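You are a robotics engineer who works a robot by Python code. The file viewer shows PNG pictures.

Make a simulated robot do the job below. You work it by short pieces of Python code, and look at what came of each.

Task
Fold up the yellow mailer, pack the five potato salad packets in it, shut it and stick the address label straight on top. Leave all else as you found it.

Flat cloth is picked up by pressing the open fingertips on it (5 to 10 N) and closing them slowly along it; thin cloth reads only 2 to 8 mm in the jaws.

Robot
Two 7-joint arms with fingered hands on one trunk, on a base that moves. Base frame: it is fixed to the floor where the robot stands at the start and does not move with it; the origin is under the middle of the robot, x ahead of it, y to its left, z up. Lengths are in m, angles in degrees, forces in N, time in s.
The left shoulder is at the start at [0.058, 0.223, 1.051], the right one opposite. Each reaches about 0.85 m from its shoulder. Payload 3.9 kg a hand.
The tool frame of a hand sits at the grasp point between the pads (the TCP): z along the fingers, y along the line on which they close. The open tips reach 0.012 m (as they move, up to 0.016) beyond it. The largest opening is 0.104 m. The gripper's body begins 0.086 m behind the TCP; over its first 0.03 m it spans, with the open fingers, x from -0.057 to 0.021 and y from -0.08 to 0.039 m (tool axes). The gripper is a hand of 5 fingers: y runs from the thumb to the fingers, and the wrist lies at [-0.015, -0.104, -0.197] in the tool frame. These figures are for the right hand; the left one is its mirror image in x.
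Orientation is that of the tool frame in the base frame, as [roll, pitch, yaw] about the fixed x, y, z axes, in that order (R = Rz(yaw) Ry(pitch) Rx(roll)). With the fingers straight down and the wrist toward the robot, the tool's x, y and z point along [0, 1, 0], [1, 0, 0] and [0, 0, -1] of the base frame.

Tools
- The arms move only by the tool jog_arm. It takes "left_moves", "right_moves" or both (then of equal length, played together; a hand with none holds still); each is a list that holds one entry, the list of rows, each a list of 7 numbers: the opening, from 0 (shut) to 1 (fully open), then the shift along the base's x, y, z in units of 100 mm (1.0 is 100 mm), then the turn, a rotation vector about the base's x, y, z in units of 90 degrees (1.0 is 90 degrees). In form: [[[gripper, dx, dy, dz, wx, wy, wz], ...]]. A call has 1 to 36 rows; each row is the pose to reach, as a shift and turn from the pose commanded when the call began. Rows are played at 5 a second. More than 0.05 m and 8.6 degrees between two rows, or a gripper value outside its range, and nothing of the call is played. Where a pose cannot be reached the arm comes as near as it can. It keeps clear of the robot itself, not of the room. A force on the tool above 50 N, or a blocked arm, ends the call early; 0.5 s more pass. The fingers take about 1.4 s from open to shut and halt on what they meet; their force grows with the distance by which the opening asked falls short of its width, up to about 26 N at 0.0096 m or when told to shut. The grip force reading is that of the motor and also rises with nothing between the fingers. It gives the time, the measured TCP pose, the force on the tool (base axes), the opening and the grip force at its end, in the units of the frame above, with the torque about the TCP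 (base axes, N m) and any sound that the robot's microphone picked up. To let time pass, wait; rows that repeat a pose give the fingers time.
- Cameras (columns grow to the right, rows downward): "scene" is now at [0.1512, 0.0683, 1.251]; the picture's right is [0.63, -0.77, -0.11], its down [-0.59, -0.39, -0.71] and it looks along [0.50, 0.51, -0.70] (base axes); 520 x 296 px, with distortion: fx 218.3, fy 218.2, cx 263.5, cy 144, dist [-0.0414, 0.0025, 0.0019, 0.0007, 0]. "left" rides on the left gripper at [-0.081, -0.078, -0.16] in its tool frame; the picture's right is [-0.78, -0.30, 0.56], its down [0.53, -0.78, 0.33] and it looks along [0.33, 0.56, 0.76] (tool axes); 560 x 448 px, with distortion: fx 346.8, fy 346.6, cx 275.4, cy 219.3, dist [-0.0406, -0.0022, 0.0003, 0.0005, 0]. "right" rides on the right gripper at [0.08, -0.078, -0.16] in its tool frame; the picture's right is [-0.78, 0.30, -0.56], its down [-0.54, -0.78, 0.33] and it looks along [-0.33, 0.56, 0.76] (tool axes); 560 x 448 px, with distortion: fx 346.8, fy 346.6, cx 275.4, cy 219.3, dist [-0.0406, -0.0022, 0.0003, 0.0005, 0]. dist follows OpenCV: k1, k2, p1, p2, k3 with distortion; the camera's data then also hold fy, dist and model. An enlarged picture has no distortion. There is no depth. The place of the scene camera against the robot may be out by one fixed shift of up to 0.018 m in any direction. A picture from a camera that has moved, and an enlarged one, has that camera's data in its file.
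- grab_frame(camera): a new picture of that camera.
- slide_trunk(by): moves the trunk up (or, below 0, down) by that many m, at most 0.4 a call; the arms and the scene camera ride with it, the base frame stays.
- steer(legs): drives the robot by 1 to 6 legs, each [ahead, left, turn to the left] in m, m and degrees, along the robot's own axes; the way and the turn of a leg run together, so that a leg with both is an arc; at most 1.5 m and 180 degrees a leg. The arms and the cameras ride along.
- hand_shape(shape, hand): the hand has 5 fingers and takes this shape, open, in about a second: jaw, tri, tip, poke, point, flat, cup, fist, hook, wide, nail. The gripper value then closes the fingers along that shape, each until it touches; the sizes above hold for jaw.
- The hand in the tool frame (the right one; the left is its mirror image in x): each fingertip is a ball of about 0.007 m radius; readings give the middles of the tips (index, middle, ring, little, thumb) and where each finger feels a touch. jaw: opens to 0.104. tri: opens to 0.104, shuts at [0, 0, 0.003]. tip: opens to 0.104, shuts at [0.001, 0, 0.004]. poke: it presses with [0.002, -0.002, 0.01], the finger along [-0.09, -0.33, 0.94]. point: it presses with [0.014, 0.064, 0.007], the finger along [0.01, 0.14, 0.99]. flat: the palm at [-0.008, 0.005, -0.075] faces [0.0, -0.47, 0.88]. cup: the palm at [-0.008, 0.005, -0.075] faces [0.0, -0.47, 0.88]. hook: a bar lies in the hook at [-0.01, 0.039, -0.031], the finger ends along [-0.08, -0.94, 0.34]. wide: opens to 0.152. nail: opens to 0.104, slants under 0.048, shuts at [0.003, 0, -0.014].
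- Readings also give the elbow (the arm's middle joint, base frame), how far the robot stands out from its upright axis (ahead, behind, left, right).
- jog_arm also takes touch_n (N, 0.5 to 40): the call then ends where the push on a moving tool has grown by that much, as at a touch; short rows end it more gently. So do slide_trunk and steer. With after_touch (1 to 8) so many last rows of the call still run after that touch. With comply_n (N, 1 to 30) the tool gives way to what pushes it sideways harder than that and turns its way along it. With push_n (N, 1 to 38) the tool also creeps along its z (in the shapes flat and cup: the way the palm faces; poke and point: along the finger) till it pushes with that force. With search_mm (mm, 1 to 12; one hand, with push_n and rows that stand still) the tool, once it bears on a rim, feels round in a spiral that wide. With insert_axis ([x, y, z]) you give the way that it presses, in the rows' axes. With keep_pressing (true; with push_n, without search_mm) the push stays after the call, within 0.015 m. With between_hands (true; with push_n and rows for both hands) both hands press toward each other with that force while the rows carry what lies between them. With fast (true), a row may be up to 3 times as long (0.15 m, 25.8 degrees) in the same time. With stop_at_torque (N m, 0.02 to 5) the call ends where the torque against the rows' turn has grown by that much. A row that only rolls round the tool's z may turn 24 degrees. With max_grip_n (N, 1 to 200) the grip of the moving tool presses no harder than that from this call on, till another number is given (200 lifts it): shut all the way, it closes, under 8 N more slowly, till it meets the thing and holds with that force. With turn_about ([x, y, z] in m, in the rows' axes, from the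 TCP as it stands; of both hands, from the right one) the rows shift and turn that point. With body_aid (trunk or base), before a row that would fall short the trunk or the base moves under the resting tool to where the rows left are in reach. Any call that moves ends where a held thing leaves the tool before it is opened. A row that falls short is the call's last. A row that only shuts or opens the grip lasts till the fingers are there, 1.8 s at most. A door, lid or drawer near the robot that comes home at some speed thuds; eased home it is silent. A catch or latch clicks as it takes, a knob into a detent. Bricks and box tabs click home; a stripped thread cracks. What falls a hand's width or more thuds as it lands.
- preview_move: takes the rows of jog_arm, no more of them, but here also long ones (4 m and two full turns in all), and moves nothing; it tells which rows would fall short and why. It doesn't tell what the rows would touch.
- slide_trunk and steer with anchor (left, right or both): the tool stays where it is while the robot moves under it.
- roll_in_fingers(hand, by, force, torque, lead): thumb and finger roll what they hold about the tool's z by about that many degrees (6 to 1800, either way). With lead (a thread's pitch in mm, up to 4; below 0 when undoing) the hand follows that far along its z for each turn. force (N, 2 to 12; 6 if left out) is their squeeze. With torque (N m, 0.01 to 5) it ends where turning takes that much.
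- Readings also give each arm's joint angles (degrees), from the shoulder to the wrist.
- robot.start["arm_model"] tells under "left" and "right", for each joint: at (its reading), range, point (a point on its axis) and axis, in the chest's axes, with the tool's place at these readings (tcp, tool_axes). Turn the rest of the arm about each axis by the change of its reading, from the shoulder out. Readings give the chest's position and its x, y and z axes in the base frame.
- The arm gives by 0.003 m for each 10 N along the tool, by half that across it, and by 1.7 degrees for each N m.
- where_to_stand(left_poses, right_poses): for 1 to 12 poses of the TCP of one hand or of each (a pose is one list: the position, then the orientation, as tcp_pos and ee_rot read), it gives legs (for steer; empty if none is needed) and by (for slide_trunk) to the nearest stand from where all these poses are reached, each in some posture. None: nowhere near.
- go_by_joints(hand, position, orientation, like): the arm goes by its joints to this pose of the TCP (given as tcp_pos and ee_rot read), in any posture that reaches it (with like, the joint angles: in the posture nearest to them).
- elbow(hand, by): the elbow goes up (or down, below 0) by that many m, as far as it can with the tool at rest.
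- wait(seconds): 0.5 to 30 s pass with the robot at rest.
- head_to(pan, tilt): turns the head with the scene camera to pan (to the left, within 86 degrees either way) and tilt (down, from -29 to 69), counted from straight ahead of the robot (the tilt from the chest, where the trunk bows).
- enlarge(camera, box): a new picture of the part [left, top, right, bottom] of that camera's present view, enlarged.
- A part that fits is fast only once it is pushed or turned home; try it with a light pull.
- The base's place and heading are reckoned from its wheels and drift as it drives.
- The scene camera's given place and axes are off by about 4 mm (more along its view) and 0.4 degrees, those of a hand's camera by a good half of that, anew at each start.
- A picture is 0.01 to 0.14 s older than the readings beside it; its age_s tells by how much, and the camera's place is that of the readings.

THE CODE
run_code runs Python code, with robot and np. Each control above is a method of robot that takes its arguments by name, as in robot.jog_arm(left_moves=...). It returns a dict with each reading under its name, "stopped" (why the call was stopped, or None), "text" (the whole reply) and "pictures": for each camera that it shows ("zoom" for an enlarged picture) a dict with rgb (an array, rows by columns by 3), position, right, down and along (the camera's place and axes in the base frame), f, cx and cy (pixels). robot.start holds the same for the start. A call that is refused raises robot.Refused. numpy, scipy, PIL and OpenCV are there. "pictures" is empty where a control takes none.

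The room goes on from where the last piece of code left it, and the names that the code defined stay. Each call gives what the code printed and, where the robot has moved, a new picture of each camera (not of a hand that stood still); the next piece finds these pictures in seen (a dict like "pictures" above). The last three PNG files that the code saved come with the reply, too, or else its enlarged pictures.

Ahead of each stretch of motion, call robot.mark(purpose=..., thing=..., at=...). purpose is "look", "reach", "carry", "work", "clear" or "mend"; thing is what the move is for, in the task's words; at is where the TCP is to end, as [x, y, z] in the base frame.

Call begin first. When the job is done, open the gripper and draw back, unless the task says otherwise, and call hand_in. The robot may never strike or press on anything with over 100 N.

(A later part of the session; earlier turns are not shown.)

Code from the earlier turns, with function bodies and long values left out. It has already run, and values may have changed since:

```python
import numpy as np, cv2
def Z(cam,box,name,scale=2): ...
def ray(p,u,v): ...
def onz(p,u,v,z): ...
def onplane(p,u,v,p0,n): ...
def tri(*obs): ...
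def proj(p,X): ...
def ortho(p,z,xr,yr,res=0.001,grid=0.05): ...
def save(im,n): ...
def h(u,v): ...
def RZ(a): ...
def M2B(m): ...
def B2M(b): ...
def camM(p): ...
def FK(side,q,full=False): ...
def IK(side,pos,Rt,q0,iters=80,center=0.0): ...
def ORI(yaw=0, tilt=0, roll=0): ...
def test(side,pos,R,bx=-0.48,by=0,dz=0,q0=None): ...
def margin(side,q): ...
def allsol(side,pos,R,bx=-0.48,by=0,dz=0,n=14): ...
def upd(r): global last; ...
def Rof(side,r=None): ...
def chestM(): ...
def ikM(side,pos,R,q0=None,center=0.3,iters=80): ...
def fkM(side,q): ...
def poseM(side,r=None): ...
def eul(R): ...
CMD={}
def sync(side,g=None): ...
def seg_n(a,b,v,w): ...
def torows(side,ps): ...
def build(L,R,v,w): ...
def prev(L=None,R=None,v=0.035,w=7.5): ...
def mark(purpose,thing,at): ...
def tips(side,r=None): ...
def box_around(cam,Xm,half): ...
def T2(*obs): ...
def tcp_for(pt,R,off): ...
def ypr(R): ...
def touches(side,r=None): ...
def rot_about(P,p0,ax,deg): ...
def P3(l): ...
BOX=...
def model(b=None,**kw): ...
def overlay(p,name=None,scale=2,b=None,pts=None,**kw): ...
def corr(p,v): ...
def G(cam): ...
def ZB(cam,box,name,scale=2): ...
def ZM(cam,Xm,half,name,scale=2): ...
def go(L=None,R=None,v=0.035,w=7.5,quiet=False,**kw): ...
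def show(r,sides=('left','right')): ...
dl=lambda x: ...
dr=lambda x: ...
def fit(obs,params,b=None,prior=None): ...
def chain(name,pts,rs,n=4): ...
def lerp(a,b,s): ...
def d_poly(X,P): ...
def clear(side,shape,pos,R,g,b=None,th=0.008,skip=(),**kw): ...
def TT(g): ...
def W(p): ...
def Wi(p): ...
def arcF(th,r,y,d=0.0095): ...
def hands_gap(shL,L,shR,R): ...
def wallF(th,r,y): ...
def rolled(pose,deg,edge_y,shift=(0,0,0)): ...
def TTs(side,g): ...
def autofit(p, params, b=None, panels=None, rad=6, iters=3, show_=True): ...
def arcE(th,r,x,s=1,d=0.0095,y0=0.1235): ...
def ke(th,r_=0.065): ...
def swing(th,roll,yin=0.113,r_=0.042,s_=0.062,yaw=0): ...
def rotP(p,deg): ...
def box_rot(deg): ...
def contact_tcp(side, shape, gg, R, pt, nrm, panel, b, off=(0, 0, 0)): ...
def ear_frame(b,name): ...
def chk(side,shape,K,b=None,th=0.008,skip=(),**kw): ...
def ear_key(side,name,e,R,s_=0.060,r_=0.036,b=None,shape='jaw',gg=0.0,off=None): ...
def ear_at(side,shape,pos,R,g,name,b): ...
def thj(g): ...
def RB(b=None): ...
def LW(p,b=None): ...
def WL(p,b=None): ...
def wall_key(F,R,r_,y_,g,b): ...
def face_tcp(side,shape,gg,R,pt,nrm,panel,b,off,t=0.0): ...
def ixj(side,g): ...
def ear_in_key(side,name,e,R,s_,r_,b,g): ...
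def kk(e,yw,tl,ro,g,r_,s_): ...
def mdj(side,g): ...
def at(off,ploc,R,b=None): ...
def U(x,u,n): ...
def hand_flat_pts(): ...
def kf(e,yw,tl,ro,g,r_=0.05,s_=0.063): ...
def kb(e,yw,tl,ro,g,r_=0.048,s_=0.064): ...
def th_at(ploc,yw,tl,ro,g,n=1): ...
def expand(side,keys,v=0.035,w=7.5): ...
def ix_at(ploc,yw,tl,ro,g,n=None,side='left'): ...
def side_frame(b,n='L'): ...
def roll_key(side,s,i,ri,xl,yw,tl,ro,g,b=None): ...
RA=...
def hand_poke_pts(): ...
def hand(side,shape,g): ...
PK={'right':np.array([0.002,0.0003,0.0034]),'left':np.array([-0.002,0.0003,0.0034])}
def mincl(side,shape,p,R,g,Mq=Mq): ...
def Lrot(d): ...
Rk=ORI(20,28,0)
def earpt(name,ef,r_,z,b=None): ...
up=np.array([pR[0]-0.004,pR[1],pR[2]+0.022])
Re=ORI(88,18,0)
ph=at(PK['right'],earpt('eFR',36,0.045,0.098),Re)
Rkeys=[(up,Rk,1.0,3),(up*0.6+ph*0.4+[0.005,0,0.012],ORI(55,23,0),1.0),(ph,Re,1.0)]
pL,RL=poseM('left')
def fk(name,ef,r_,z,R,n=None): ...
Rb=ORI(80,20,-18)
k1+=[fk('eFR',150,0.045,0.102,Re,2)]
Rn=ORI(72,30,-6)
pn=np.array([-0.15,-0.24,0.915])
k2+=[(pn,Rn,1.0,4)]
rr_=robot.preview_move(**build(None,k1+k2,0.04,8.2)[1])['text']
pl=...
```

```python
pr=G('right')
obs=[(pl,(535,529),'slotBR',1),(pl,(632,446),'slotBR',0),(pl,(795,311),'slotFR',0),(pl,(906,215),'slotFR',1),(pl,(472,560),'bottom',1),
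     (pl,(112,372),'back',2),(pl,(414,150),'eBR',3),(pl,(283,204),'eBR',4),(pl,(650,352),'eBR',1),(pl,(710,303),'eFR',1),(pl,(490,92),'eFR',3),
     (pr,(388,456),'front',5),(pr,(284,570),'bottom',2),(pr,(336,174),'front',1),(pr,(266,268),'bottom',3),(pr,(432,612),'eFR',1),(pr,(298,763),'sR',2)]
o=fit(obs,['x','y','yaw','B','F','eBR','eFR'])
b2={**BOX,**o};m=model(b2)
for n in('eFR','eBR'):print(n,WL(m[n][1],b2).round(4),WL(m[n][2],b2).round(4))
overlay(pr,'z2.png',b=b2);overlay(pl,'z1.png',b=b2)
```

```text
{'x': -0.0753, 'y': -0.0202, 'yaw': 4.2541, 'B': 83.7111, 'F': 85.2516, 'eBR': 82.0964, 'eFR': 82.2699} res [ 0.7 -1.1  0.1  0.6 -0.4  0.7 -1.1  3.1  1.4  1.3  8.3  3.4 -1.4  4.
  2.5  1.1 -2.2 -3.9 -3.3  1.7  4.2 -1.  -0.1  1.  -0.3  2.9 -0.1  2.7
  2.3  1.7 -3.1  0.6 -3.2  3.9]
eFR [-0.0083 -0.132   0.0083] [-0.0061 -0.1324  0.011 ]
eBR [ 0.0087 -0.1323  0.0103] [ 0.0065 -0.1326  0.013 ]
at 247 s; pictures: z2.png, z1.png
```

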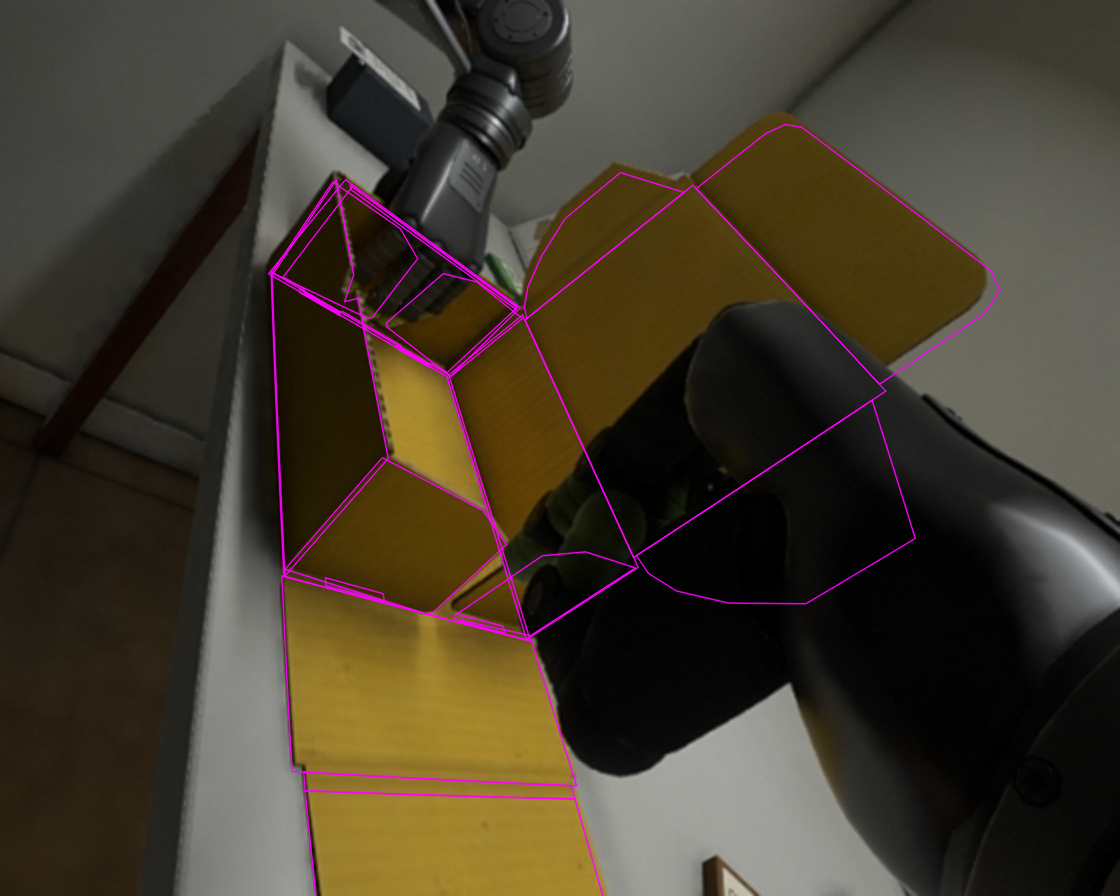

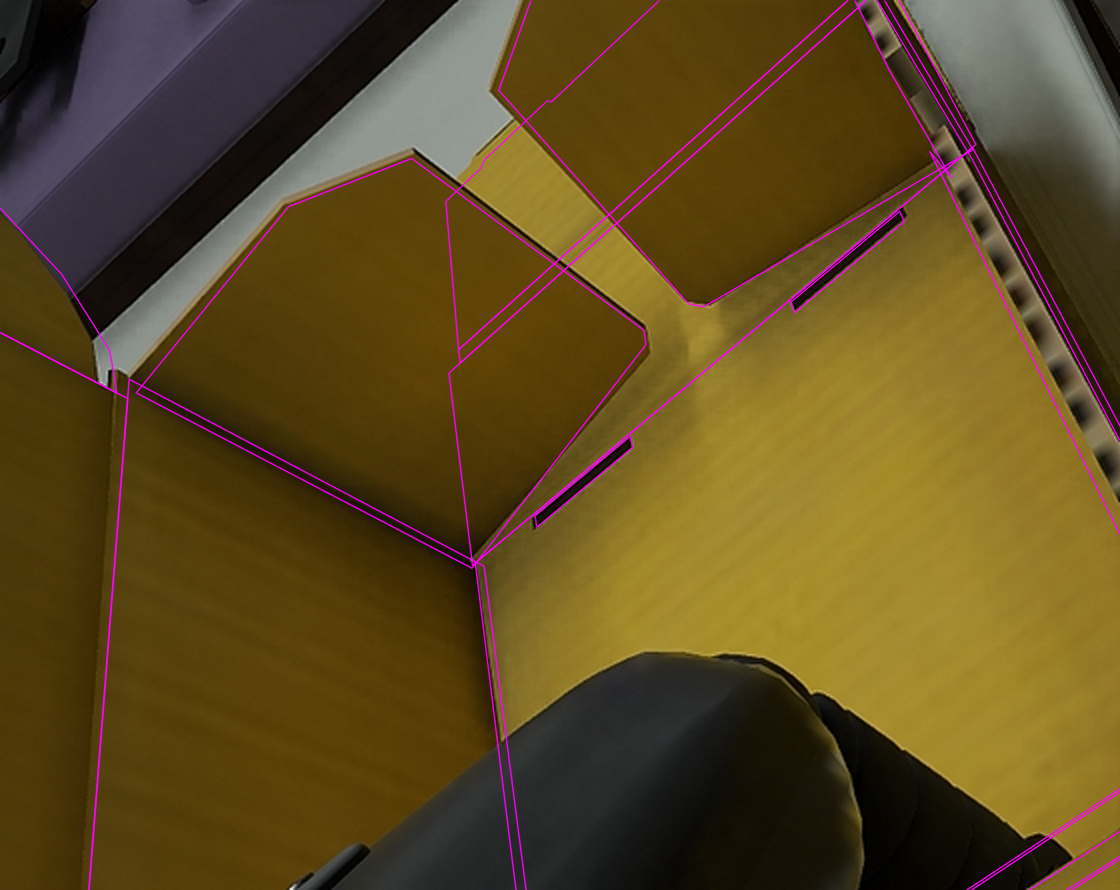

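```python
BOX.update(o);BOX.update(x=-0.0755,y=-0.019,yaw=4.3)
bT={**BOX,'x':-0.108,'y':-0.004,'yaw':-8.5}
RB_=[(0,0,.040,-.062,24,50,0,1),(15,4,.042,-.061,34,49,-1,1),(30,9,.044,-.060,45,47,-2,1),(45,14,.047,-.058,57,44,-2.5,1)]+[(s,i,ri,xl,-yw,tl,-ro,g) for s,i,ri,xl,yw,tl,ro,g in RA]
kh,who,bb,d=roll_key('right',*RB_[0],b=bT)
print(kh[0],clear('right','jaw',*kh,b=bb,th=0.015))
pre=kh[0]+np.array([-0.044,-0.008,-0.008])
Rh=kh[1]
T=[(np.array([-0.225,-0.275,0.875]),ORI(68,36,-3),1.0),(np.array([-0.275,-0.285,0.80]),ORI(52,43,0),1.0),(np.array([-0.288,-0.280,0.745]),ORI(32,48,0),1.0),(pre,Rh,1.0)]
for p,R,g in expand('right',T,0.04,8.2): print(p.round(3),np.round(ypr(R)),clear('right','jaw',p,R,1.0,b=bT,th=0.02))
pL,RL=poseM('left');lp=WL(pL);print(lp)
RLt=RZ(np.radians(bT['yaw']-BOX['yaw']))@CMD['left'][1];pLt=LW(lp,bT)*[1,1,0]+[0,0,0.7958]
eyT=LW((0,1,0),bT)-LW((0,0,0),bT)
pO=pLt-eyT*0.010
print('left open',clear('left','jaw',pO+[0,0,0.006],RLt,1.0,b=bT,th=0.01))
Lk=[(pLt,RLt,0.0,5)]
print(robot.preview_move(**build(Lk,T,0.04,8.2)[1])['text'][:200])
```

```text
[-0.24436798 -0.26570715  0.71488495] {'iR': ('r1', 2)}
[-0.176 -0.251  0.903] [70. 32. -5.] {}
[-0.2   -0.263  0.889] [69. 34. -4.] {}
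[-0.225 -0.275  0.875] [68. 36. -3.] {}
[-0.242 -0.278  0.85 ] [63. 38. -2.] {}
[-0.258 -0.282  0.825] [57. 41. -1.] {}
[-0.275 -0.285  0.8  ] [52. 43.  0.] {}
[-0.279 -0.283  0.782] [45. 45. -0.] {}
[-0.284 -0.282  0.763] [39. 46. -0.] {'iR': ('rtip', 17)}
[-0.288 -0.28   0.745] [32. 48.  0.] {'iR': ('rtip', 7)}
[-0.288 -0.278  0.732] [26. 49. -0.] {'iR': ('rtip', 8)}
[-0.288 -0.276  0.72 ] [21. 49. -0.] {'iR': ('rtip', 17)}
[-0.288 -0.274  0.707] [16. 50.  0.] {}
[-0.03880528  0.12360676  0.0125    ]
left open {'bottom': ('mtip', 3), 'table': ('mtip', 7)}
every row is in reach
left fingertips at the last pose, as now bent (base frame): [[0.456, 0.272, 0.793], [0.474, 0.276, 0.792], [0.489, 0.282, 0.793], [0.504, 0.287, 0.804], [0.455, 0.293, 0.794]]
ri
at 247 s; pictures: scene
```

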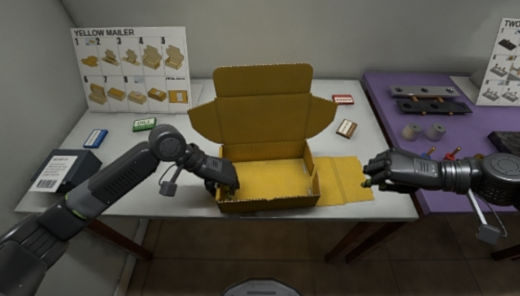

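```python
mark('reach','right side wall of the mailer',T[1][0])
r=upd(robot.hand_shape(shape='jaw',hand='right'));CMD['right'][2]=1.0
T=[(np.array([-0.228,-0.275,0.875]),ORI(68,36,-3),1.0,3),(np.array([-0.285,-0.285,0.80]),ORI(52,43,0),1.0,3)]
r=go(L=[(CMD['left'][0],CMD['left'][1],0.0,1),(pLt,RLt,0.0,5)],R=T,v=0.04,w=8.2,max_grip_n=200)
zs=ZB('scene',[170,50,390,250],'z3.png');pl=ZB('left',[10,0,270,208],'z1.png');pr=G('right')
overlay(zs,'z3.png',b=bT);overlay(pl,'z1.png',b=bT);overlay(pr,'z2.png',b=bT)
```

```text
off right [0.0013 0.0021 0.0013] 0.6
t 251.1 stopped None
left M [-0.1267  0.1236  0.7957] [-98.8, -2.7, -4.8] F [-0.  -0.5 -0.4] open 0.0031 grip 25.7 q [42, 39, -50, 101, 84, -81, -52]
   index [-0.1355  0.1178  0.7926] thumb [-0.1277  0.1351  0.7927]
right M [-0.2837 -0.2829  0.8013] [52.2, 42.6, 0.4] F [ 0.1  0.4 -0.3] open 0.1038 grip 0.1 q [74, 95, -142, 115, 37, 51, 2]
   index [-0.2604 -0.2436  0.8387] thumb [-0.3106 -0.3157  0.7601]
   touch left [[-0.1354, 0.1212, 0.792], [-0.1159, 0.1203, 0.792], [-0.1009, 0.1204, 0.7934], None, [-0.1295, 0.1299, 0.7935]]
at 251 s; pictures: scene, right, left, z3.png, z1.png, z2.png
```

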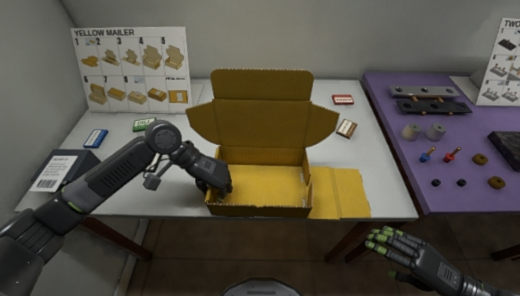

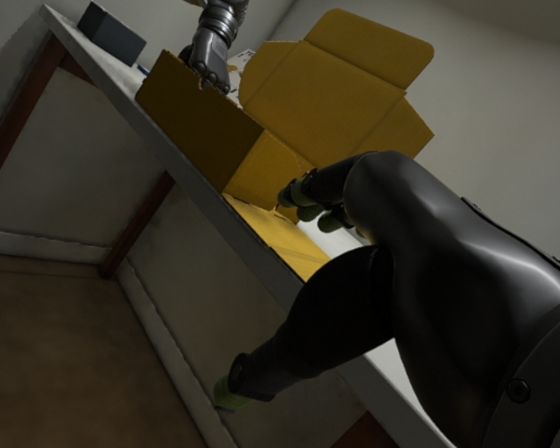

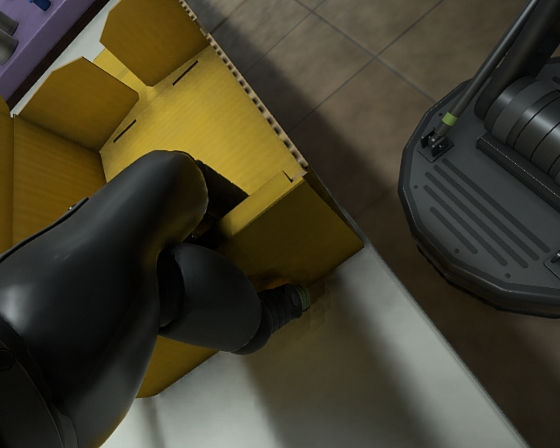

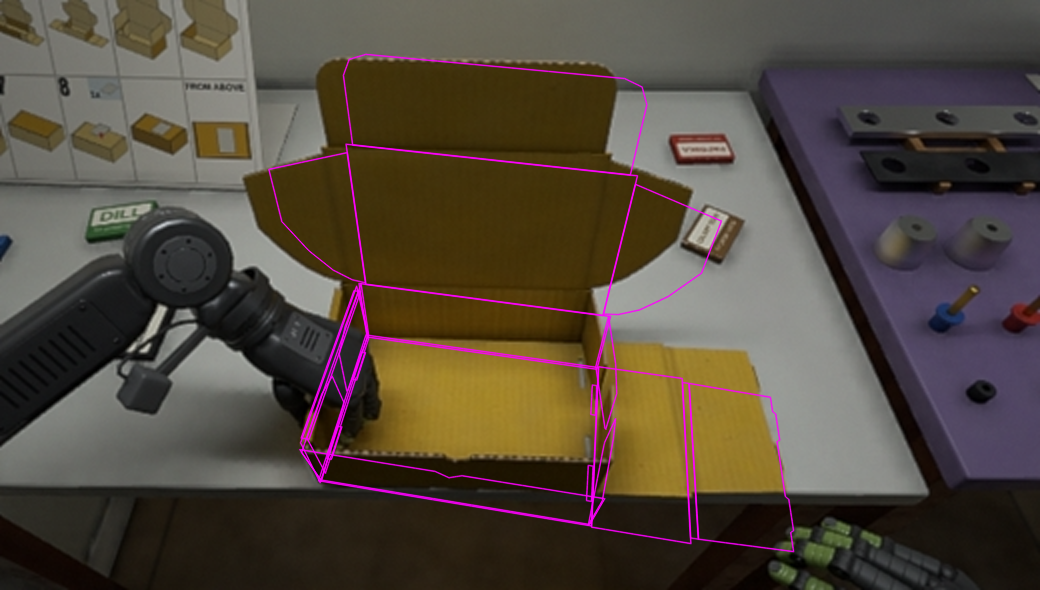

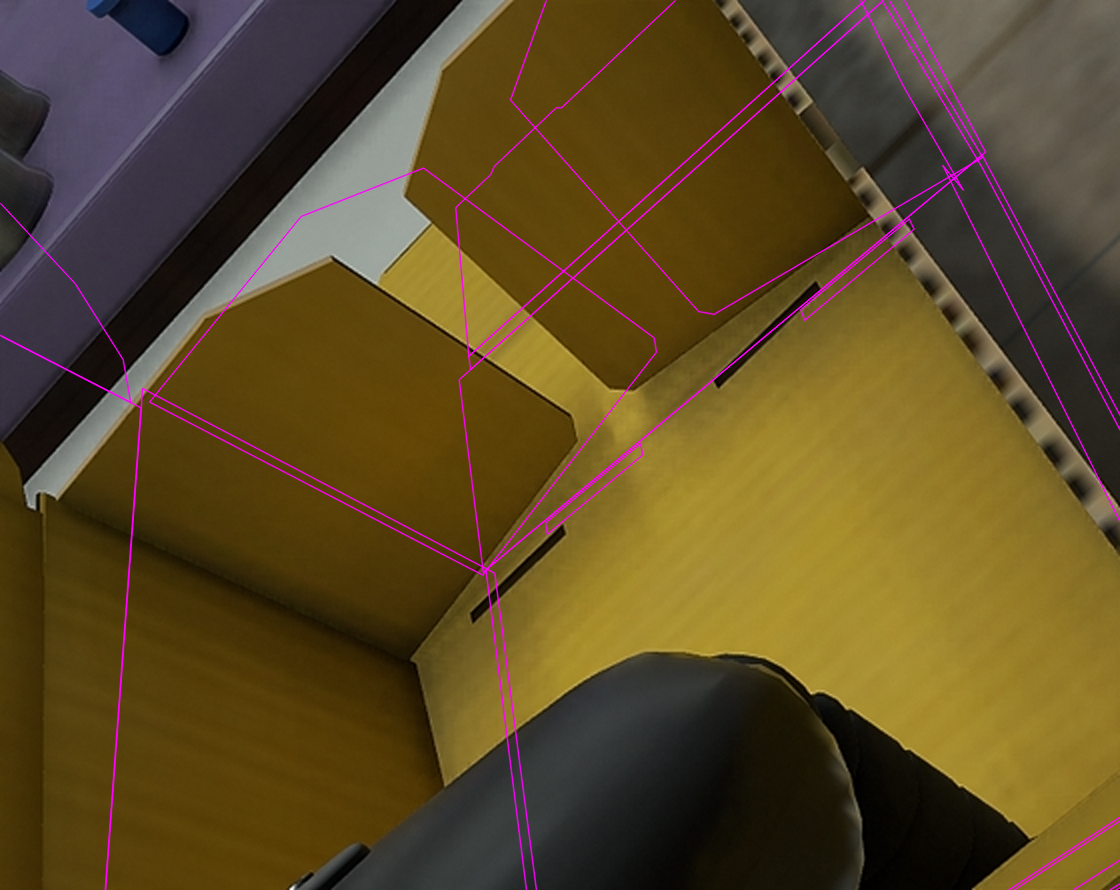

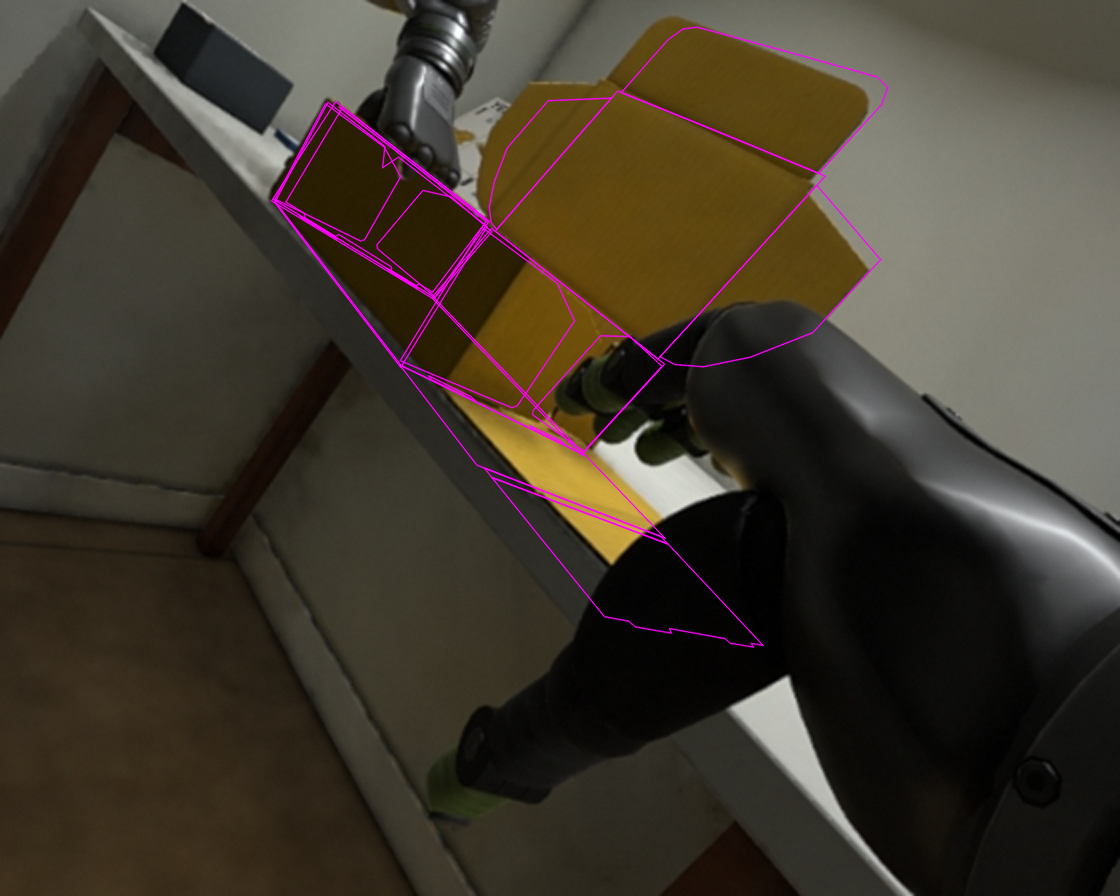

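```python
obs=[(pl,(473,622),'slotBR',1),(pl,(566,532),'slotBR',0),(pl,(718,387),'slotFR',0),(pl,(821,289),'slotFR',1),(pl,(413,659),'bottom',1),(pr,(446,392),'bottom',2),(pr,(272,192),'bottom',3)]
o=fit(obs,['x','y','yaw'],bT);BOX.update(o)
pL,RL=poseM('left');pin=pL+RL@np.array([0.005,0,0.003])
Rr=RZ(np.radians(-7.5));sh=np.array([-0.006,0,0])
p1=Rr@(CMD['left'][0]-pin)+pin+sh;R1=Rr@CMD['left'][1]
bT=dict(BOX);c=Rr@(np.array([BOX['x'],BOX['y'],0])-pin*[1,1,0])+pin*[1,1,0]+sh;bT.update(x=c[0],y=c[1],yaw=BOX['yaw']-7.5);print(bT['x'],bT['y'],bT['yaw'])
eyT=LW((0,1,0),bT)-LW((0,0,0),bT)
R2=ORI(-90+bT['yaw']-2,-2,-3)
pO=p1-eyT*0.010;pO[2]=0.802
print(clear('left','jaw',pO,R2,1.0,b=bT,th=0.01),clear('left','jaw',pO-[0,0,0.008],R2,1.0,b=bT,th=0.01))
Lk=[(p1,R1,0.0,3),(p1,R1,0.0,1),(p1+[0,0,0.001],R1,0.2,2),(pO,R2,0.55,2),(pO,R2,1.0,3),(pO*[1,1,0]+[0,0,0.7885],R2,1.0,3)]
kh,who,bb,d=roll_key('right',*RB_[0],b=bT);print(kh[0],clear('right','jaw',*kh,b=bb,th=0.015))
pre=kh[0]+np.array([-0.05,-0.008,-0.008])
T=[(np.array([-0.305,-0.280,0.745]),ORI(32,48,0),1.0,7),(pre,kh[1],1.0,7)]
for p,R,g in expand('right',T,0.04,8.2): print(p.round(3),np.round(ypr(R)),clear('right','jaw',p,R,1.0,b=bT,th=0.025))
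print(robot.preview_move(**build(Lk,T,0.04,8.2)[1])['text'][:100])
```

```text
{'x': -0.0964, 'y': -0.0047, 'yaw': -1.0207} res [ 2.2 -1.1  0.9  0.2 -0.   0.1 -1.6  0.8  2.1  1.5  1.1  0.7 -0.1  4.4]
-0.11928357215716934 -0.0069497670378114995 -8.5207
{'bottom': ('mtip', 4), 'table': ('mtip', 8)} {'bottom': ('mtip', -4), 'sL': ('palmtip', 8), 'tL': ('palmtip', 7), 'iL': ('palmtip', 6), 'table': ('mtip', 0)}
[-0.25574609 -0.26860763  0.71488495] {'iR': ('r1', 2)}
[-0.287 -0.283  0.793] [49. 43.  0.] {}
[-0.29  -0.282  0.785] [46. 44.  0.] {}
[-0.293 -0.282  0.777] [44. 45. -0.] {}
[-0.296 -0.281  0.769] [41. 46. -0.] {'iR': ('rtip', 22)}
[-0.299 -0.281  0.761] [38. 46. -0.] {'iR': ('rtip', 17)}
[-0.302 -0.28   0.753] [35. 47. -0.] {'iR': ('rtip', 13)}
[-0.305 -0.28   0.745] [32. 48.  0.] {'iR': ('rtip', 13)}
[-0.305 -0.28   0.74 ] [30. 48. -0.] {'iR': ('rtip', 12)}
[-0.305 -0.279  0.734] [27. 49. -0.] {'iR': ('rtip', 13)}
[-0.305 -0.279  0.729] [25. 49. -0.] {'iR': ('rtip', 15)}
[-0.305 -0.278  0.723] [23. 49. -0.] {'iR': ('rtip', 18)}
[-0.306 -0.278  0.718] [20. 49. -0.] {'iR': ('rtip', 22)}
[-0.306 -0.277  0.712] [18. 50. -0.] {}
[-0.306 -0.277  0.707] [16. 50.  0.] {}
every row is in reach
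left fingertips at the last pose, as now bent (base frame): [[0.453, 0.26, 0.7
at 251 s; pictures: scene
```

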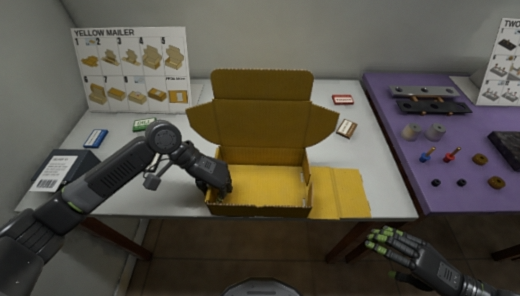

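```python
p1=p1-sh;pO=pO-sh;bT['x']-=sh[0]
Lk=[(p1,R1,0.0,3),(p1,R1,0.0,1),(p1+[0,0,0.001],R1,0.2,2),(pO,R2,0.55,2),(pO,R2,1.0,3),(pO*[1,1,0]+[0,0,0.7885],R2,1.0,3)]
pre=pre+[0.004,0,0]
T=[(np.array([-0.302,-0.280,0.745]),ORI(32,48,0),1.0,7),(pre,kh[1],1.0,7)]
mark('reach','right side wall of the mailer',pre)
r=go(L=Lk,R=T,v=0.04,w=8.2)
zs=ZB('scene',[170,50,390,250],'z3.png');pl=G('left');pr=G('right')
overlay(zs,'z3.png',b=bT);overlay(pl,'z1.png',b=bT);overlay(pr,'z2.png',b=bT)
```

```text
off left [0.0017 0.0006 0.0077] 1.1
  off right [-0.001  -0.0016 -0.0023] 0.7
t 254.4 stopped None
left M [-0.1277  0.1155  0.7962] [-100.4, -1.0, -2.5] F [ 1.6  5.1 11.4] open 0.0933 grip 0.0 q [42, 38, -50, 102, 84, -79, -54]
   index [-0.1444  0.0599  0.793 ] thumb [-0.1167  0.1745  0.7966]
right M [-0.3027 -0.2783  0.7046] [15.6, 50.2, -0.6] F [-0.3 -0.3  0.1] open 0.1038 grip 0.0 q [21, 63, -120, 102, 85, 93, -39]
   index [-0.266  -0.2613  0.7475] thumb [-0.338  -0.2878  0.6582]
   touch left [None, [-0.1241, 0.0538, 0.783], None, None, None]
at 257 s; pictures: scene, right, left, z3.png, z1.png, z2.png
```

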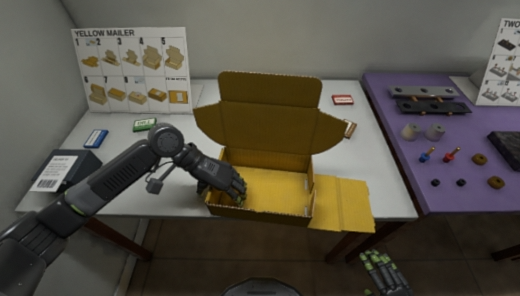

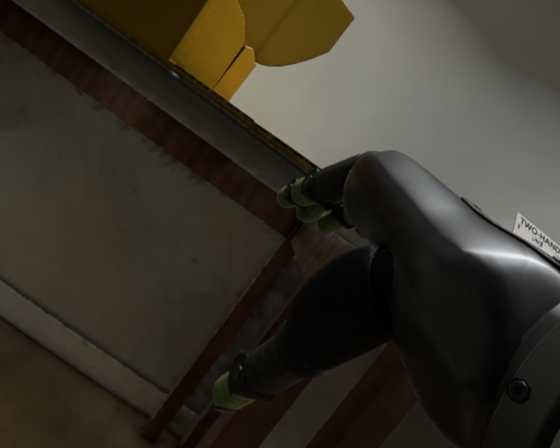

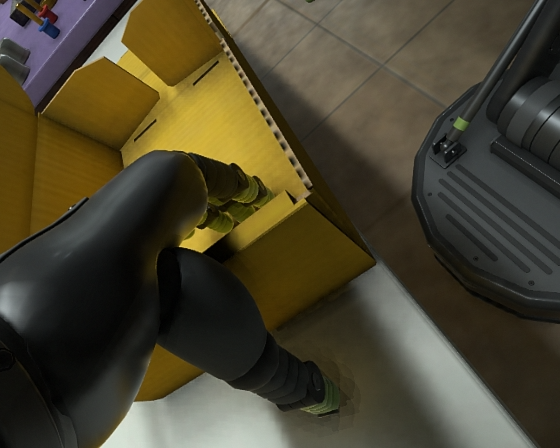

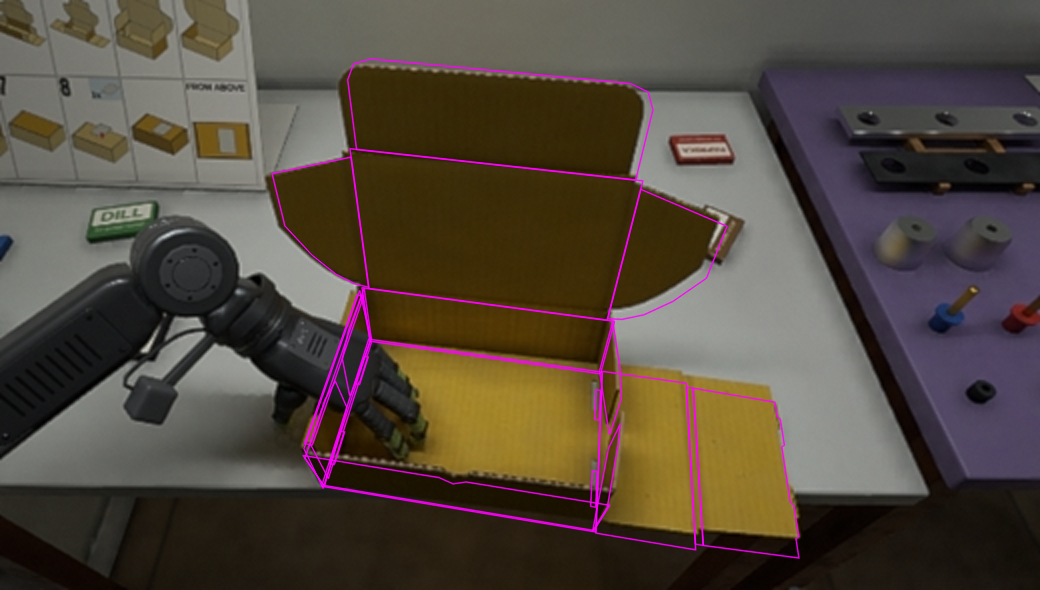

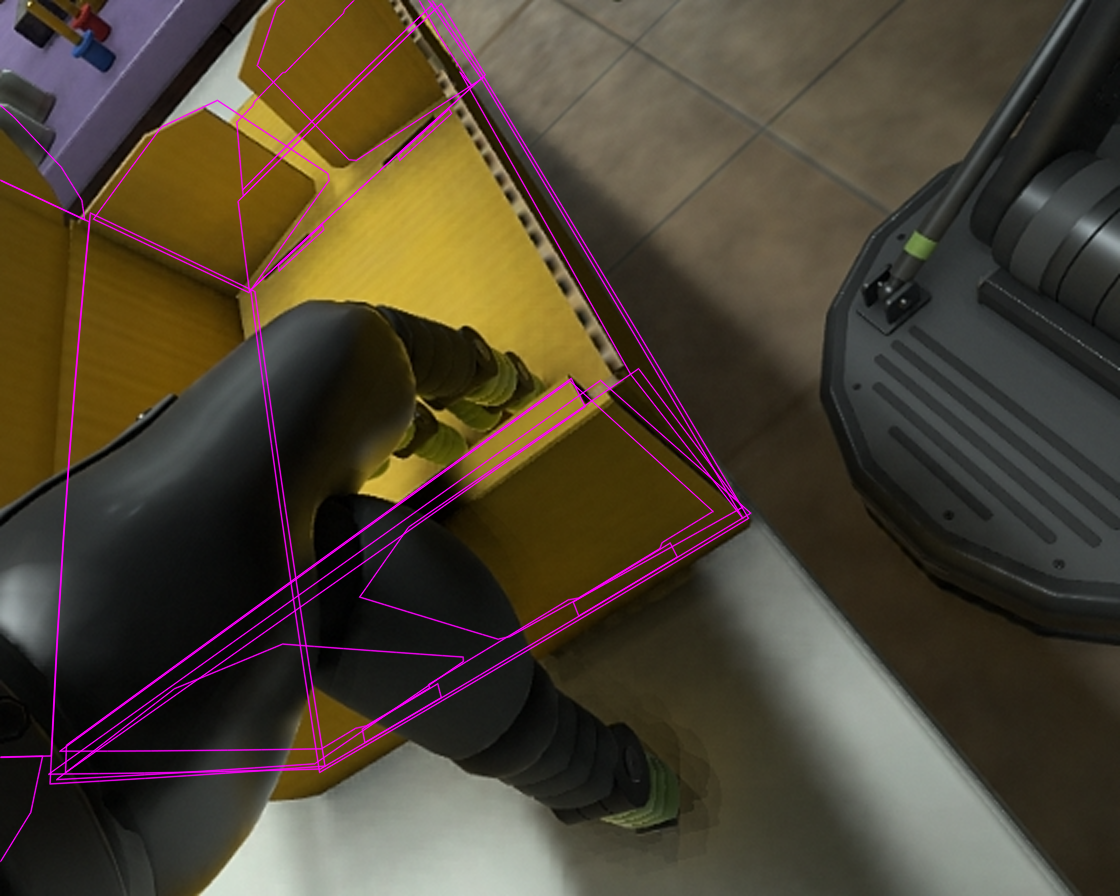

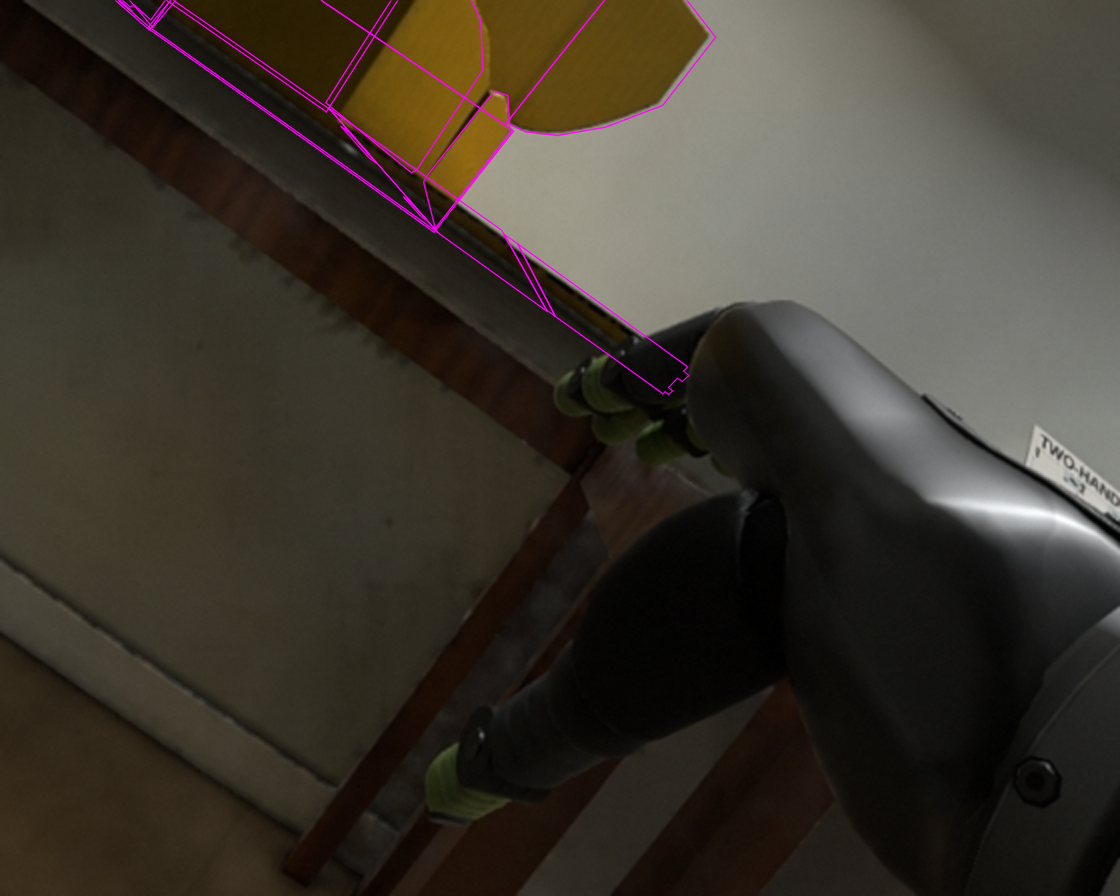

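```python
o=fit([(pl,(267,284),'slotBR',1),(pl,(311,242),'slotBR',0),(pl,(387,166),'slotFR',0),(pl,(436,121),'slotFR',1),(pl,(240,298),'bottom',1),(zs,(797,538),'iR',10),(zs,(769,388),'iR',1),(zs,(695,532),'sR',2)],['x','y','yaw'],bT)
BOX.update(o)
overlay(zs,'z3.png')
KS=[]
for ky in RB_:
    k,who,bb,d=roll_key('right',*ky);KS.append(k)
    if ky[0]>=80: bb.update(eFR=90,eBR=90)
    pL,RL=poseM('left')
    print(ky,k[0].round(3),who,clear('right','jaw',*k,b=bb,th=0.012,skip=('iR',)),hands_gap('jaw',(pL,RL,1.0),'jaw',k))
```

```text
{'x': -0.1098, 'y': -0.008, 'yaw': -6.2065} res [ 0.7 -0.5  0.5 -0.6 -0.4  1.9  0.2  0.6  0.1  2.4  1.3  0.8  0.3 -0.1
  1.9  1.9]
(0, 0, 0.04, -0.062, 24, 50, 0, 1) [-0.236 -0.275  0.715] r1 {'table': ('rtip', 7)} ('ixtip', 'ixtip', 308)
(15, 4, 0.042, -0.061, 34, 49, -1, 1) [-0.231 -0.284  0.762] ix1 {} ('ixtip', 'ixtip', 308)
(30, 9, 0.044, -0.06, 45, 47, -2, 1) [-0.224 -0.277  0.807] ix1 {} ('ix1', 'ixtip', 298)
(45, 14, 0.047, -0.058, 57, 44, -2.5, 1) [-0.213 -0.26   0.845] ixtip {} ('l1', 'ixtip', 280)
(60, 20, 0.049, -0.056, 68, 41, -3, 1) [-0.201 -0.232  0.873] ixtip {} ('l1', 'ixtip', 254)
(72, 30, 0.05, -0.053, 78, 37, -4, 1) [-0.186 -0.2    0.888] ixtip {} ('l1', 'mtip', 221)
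(83, 45, 0.052, -0.05, 85, 32, -4, 0.95) [-0.173 -0.16   0.892] ixtip {} ('l2', 'mtip', 180)
(90, 65, 0.054, -0.048, 89, 25, -4, 0.9) [-0.165 -0.128  0.883] ixtip {} ('l2', 'rtip', 143)
(90, 90, 0.056, -0.046, 90, 16, -3, 0.8) [-0.161 -0.114  0.87 ] mtip {} ('l1', 'rtip', 124)
(90, 120, 0.054, -0.045, 90, 7, -2, 0.58) [-0.16  -0.107  0.85 ] mtip {'eFR': ('thtip', 11), 'sR': ('thtip', 9), 'tR': ('th1', 11)} ('l1', 'rtip', 119)
(90, 150, 0.05, -0.044, 90, 0, -1, 0.36) [-0.159 -0.113  0.833] mtip {'eFR': ('thtip', 6), 'sR': ('thtip', 5), 'tR': ('th1', 8)} ('l1', 'r2', 126)
(90, 178, 0.045, -0.044, 90, -2, -1, 0.12) [-0.16  -0.122  0.826] mtip {'eFR': ('thtip', 3), 'eBR': ('ltip', 8), 'sR': ('thtip', 1), 'tR': ('th1', 10)} ('l1', 'r2', 134)
at 257 s; pictures: z3.png
```

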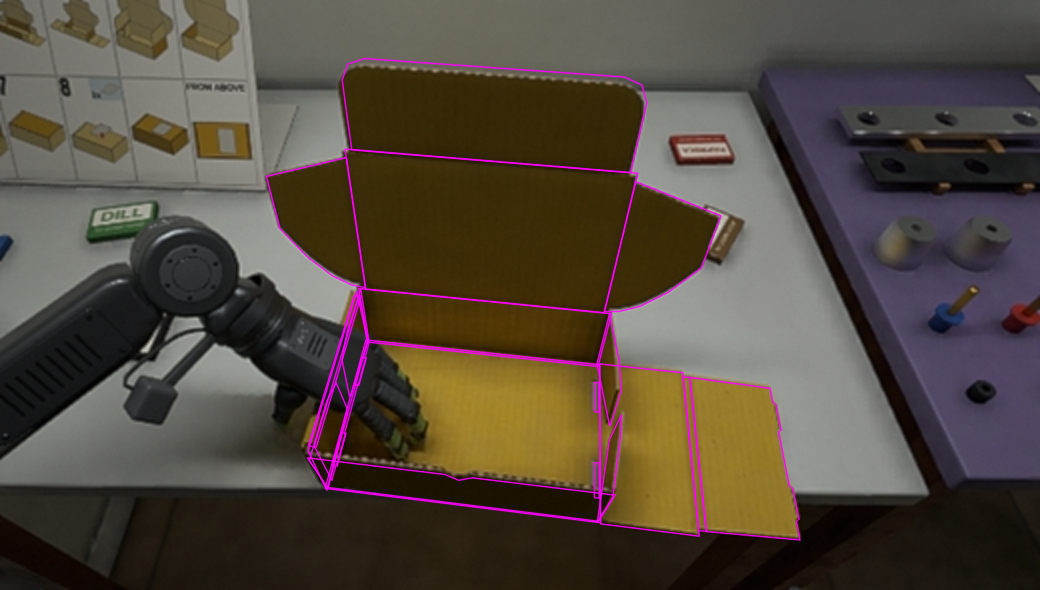

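```python
Rk_=[(KS[0][0]+[-0.002,0,-0.006],KS[0][1],1.0,2)]+[k+(2,) for k in KS[1:5]]
Lk=[(CMD['left'][0]-[0,0,0.002],CMD['left'][1],1.0,2)]
rr_=robot.preview_move(**build(Lk,Rk_,0.04,8.2)[1])['text'];print(rr_[:80])
if 'every row' in rr_:
    mark('work','right side wall of the mailer: fold it up',KS[4][0])
    r=go(L=Lk,R=Rk_,v=0.04,w=8.2)
    zs=ZB('scene',[170,50,390,250],'z3.png');pl=G('left');pr=G('right')
    overlay(zs,'z3.png',sR=60,iR=20);overlay(pl,'z1.png',sR=60,iR=20);overlay(pr,'z2.png',sR=60,iR=20)
```

```text
every row is in reach
left fingertips at the last pose, as now bent (base frame)
  off left [ 0.0008 -0.0018  0.0079] 2.0
  off right [-0.      0.0024  0.002 ] 0.3
t 262.8 stopped None
left M [-0.1287  0.1131  0.7944] [-100.5, -0.2, -2.1] F [ 0.6  1.1 17. ] open 0.0952 grip 0.0 q [41, 38, -50, 102, 84, -79, -55]
   index [-0.1454  0.0574  0.7919] thumb [-0.1176  0.1721  0.794 ]
right M [-0.2007 -0.23    0.8747] [61.6, 41.2, -2.8] F [-0.2 -0.8 -1. ] open 0.1038 grip 0.1 q [52, 93, -96, 122, 22, 33, 28]
   index [-0.1864 -0.1853  0.912 ] thumb [-0.2203 -0.2687  0.8346]
   touch left [None, [-0.1249, 0.0492, 0.783], None, None, None]
   touch right [[-0.1855, -0.1751, 0.9132], None, None, None, None]
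at 265 s; pictures: scene, right, z3.png, z1.png, z2.png
```

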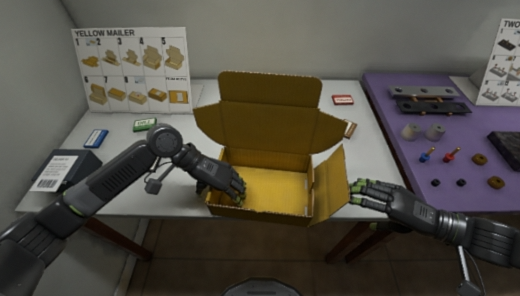

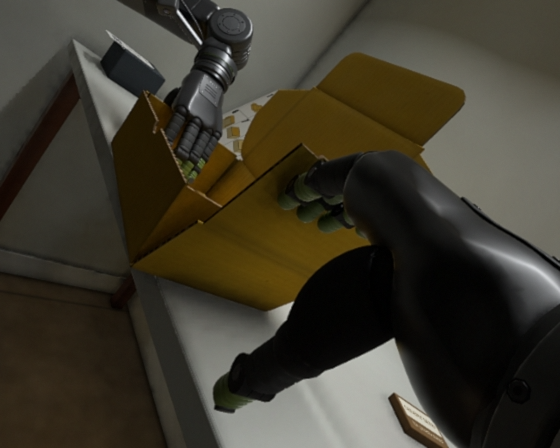

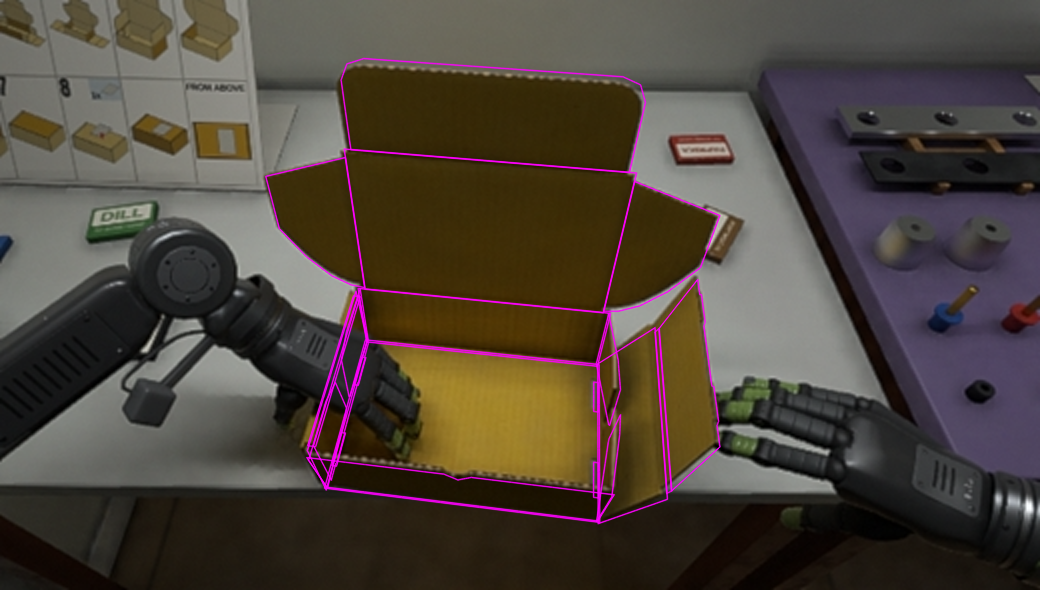

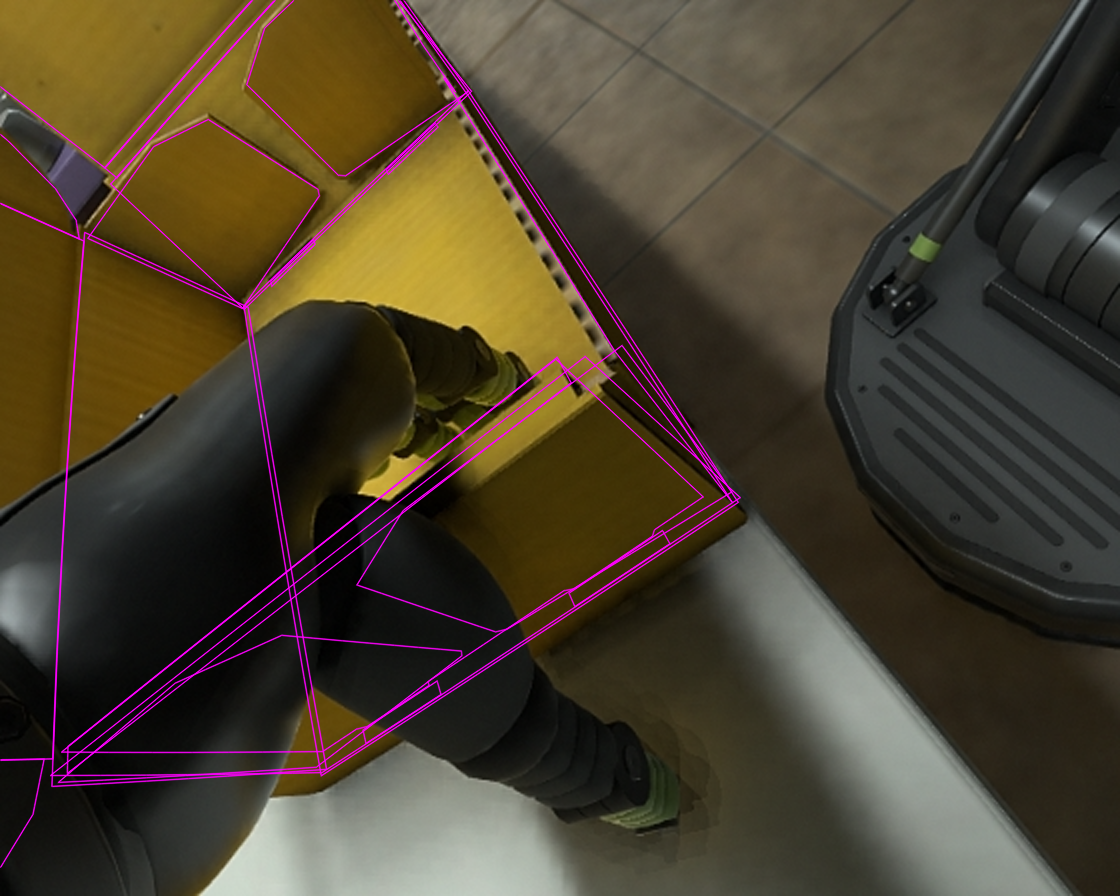

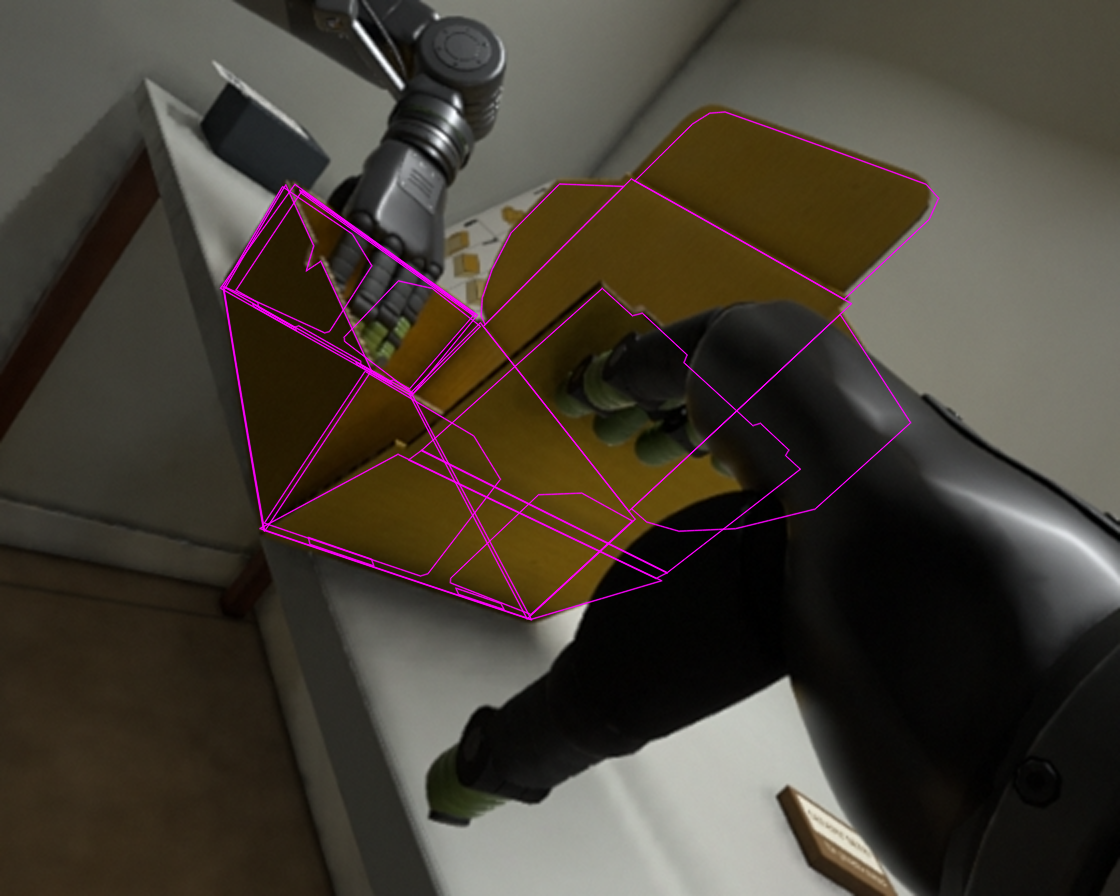

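```python
Rk_=[k+(2,) for k in KS[5:8]]+[k+(3,) for k in KS[8:10]]
rr_=robot.preview_move(**build(None,Rk_,0.04,8.2)[1])['text'];print(rr_[:80])
if 'every row' in rr_:
    mark('work','right side wall of the mailer: roll the inner wall in',KS[9][0])
    r=go(R=Rk_,v=0.04,w=8.2);show(r,['left'])
    kw=dict(sR=90,iR=120,eFR=90,eBR=90)
    zs=ZB('scene',[170,50,390,250],'z3.png');pl=G('left');pr=G('right')
    overlay(zs,'z3.png',**kw);overlay(pl,'z1.png',**kw);overlay(pr,'z2.png',**kw)
```

```text
every row is in reach
right fingertips at the last pose, as now bent (base frame
  off right [ 0.0033  0.0015 -0.0021] 0.2
t 270.8 stopped None
right M [-0.1564 -0.1057  0.8474] [83.9, 6.9, -1.9] F [0.6 0.4 2.2] open 0.0624 grip 0.1 q [102, 54, -127, 122, -78, 20, 146]
   index [-0.1583 -0.0671  0.8468] thumb [-0.1603 -0.1434  0.8389]
   touch left [None, [-0.1253, 0.0495, 0.7829], None, None, None]
   touch right [None, [-0.1454, -0.0688, 0.8403], None, None, None]
t 270.8 stopped None
left M [-0.1283  0.1134  0.7946] [-100.5, -0.1, -2.2] F [ 0.4  1.  15.9] open 0.095 grip 0.0 q [41, 38, -50, 102, 84, -79, -55]
   index [-0.1451  0.0577  0.7922] thumb [-0.1172  0.1723  0.7941]
   touch left [None, [-0.1253, 0.0495, 0.7829], None, None, None]
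   touch right [None, [-0.1454, -0.0688, 0.8403], None, None, None]
at 273 s; pictures: scene, right, z3.png, z1.png, z2.png
```

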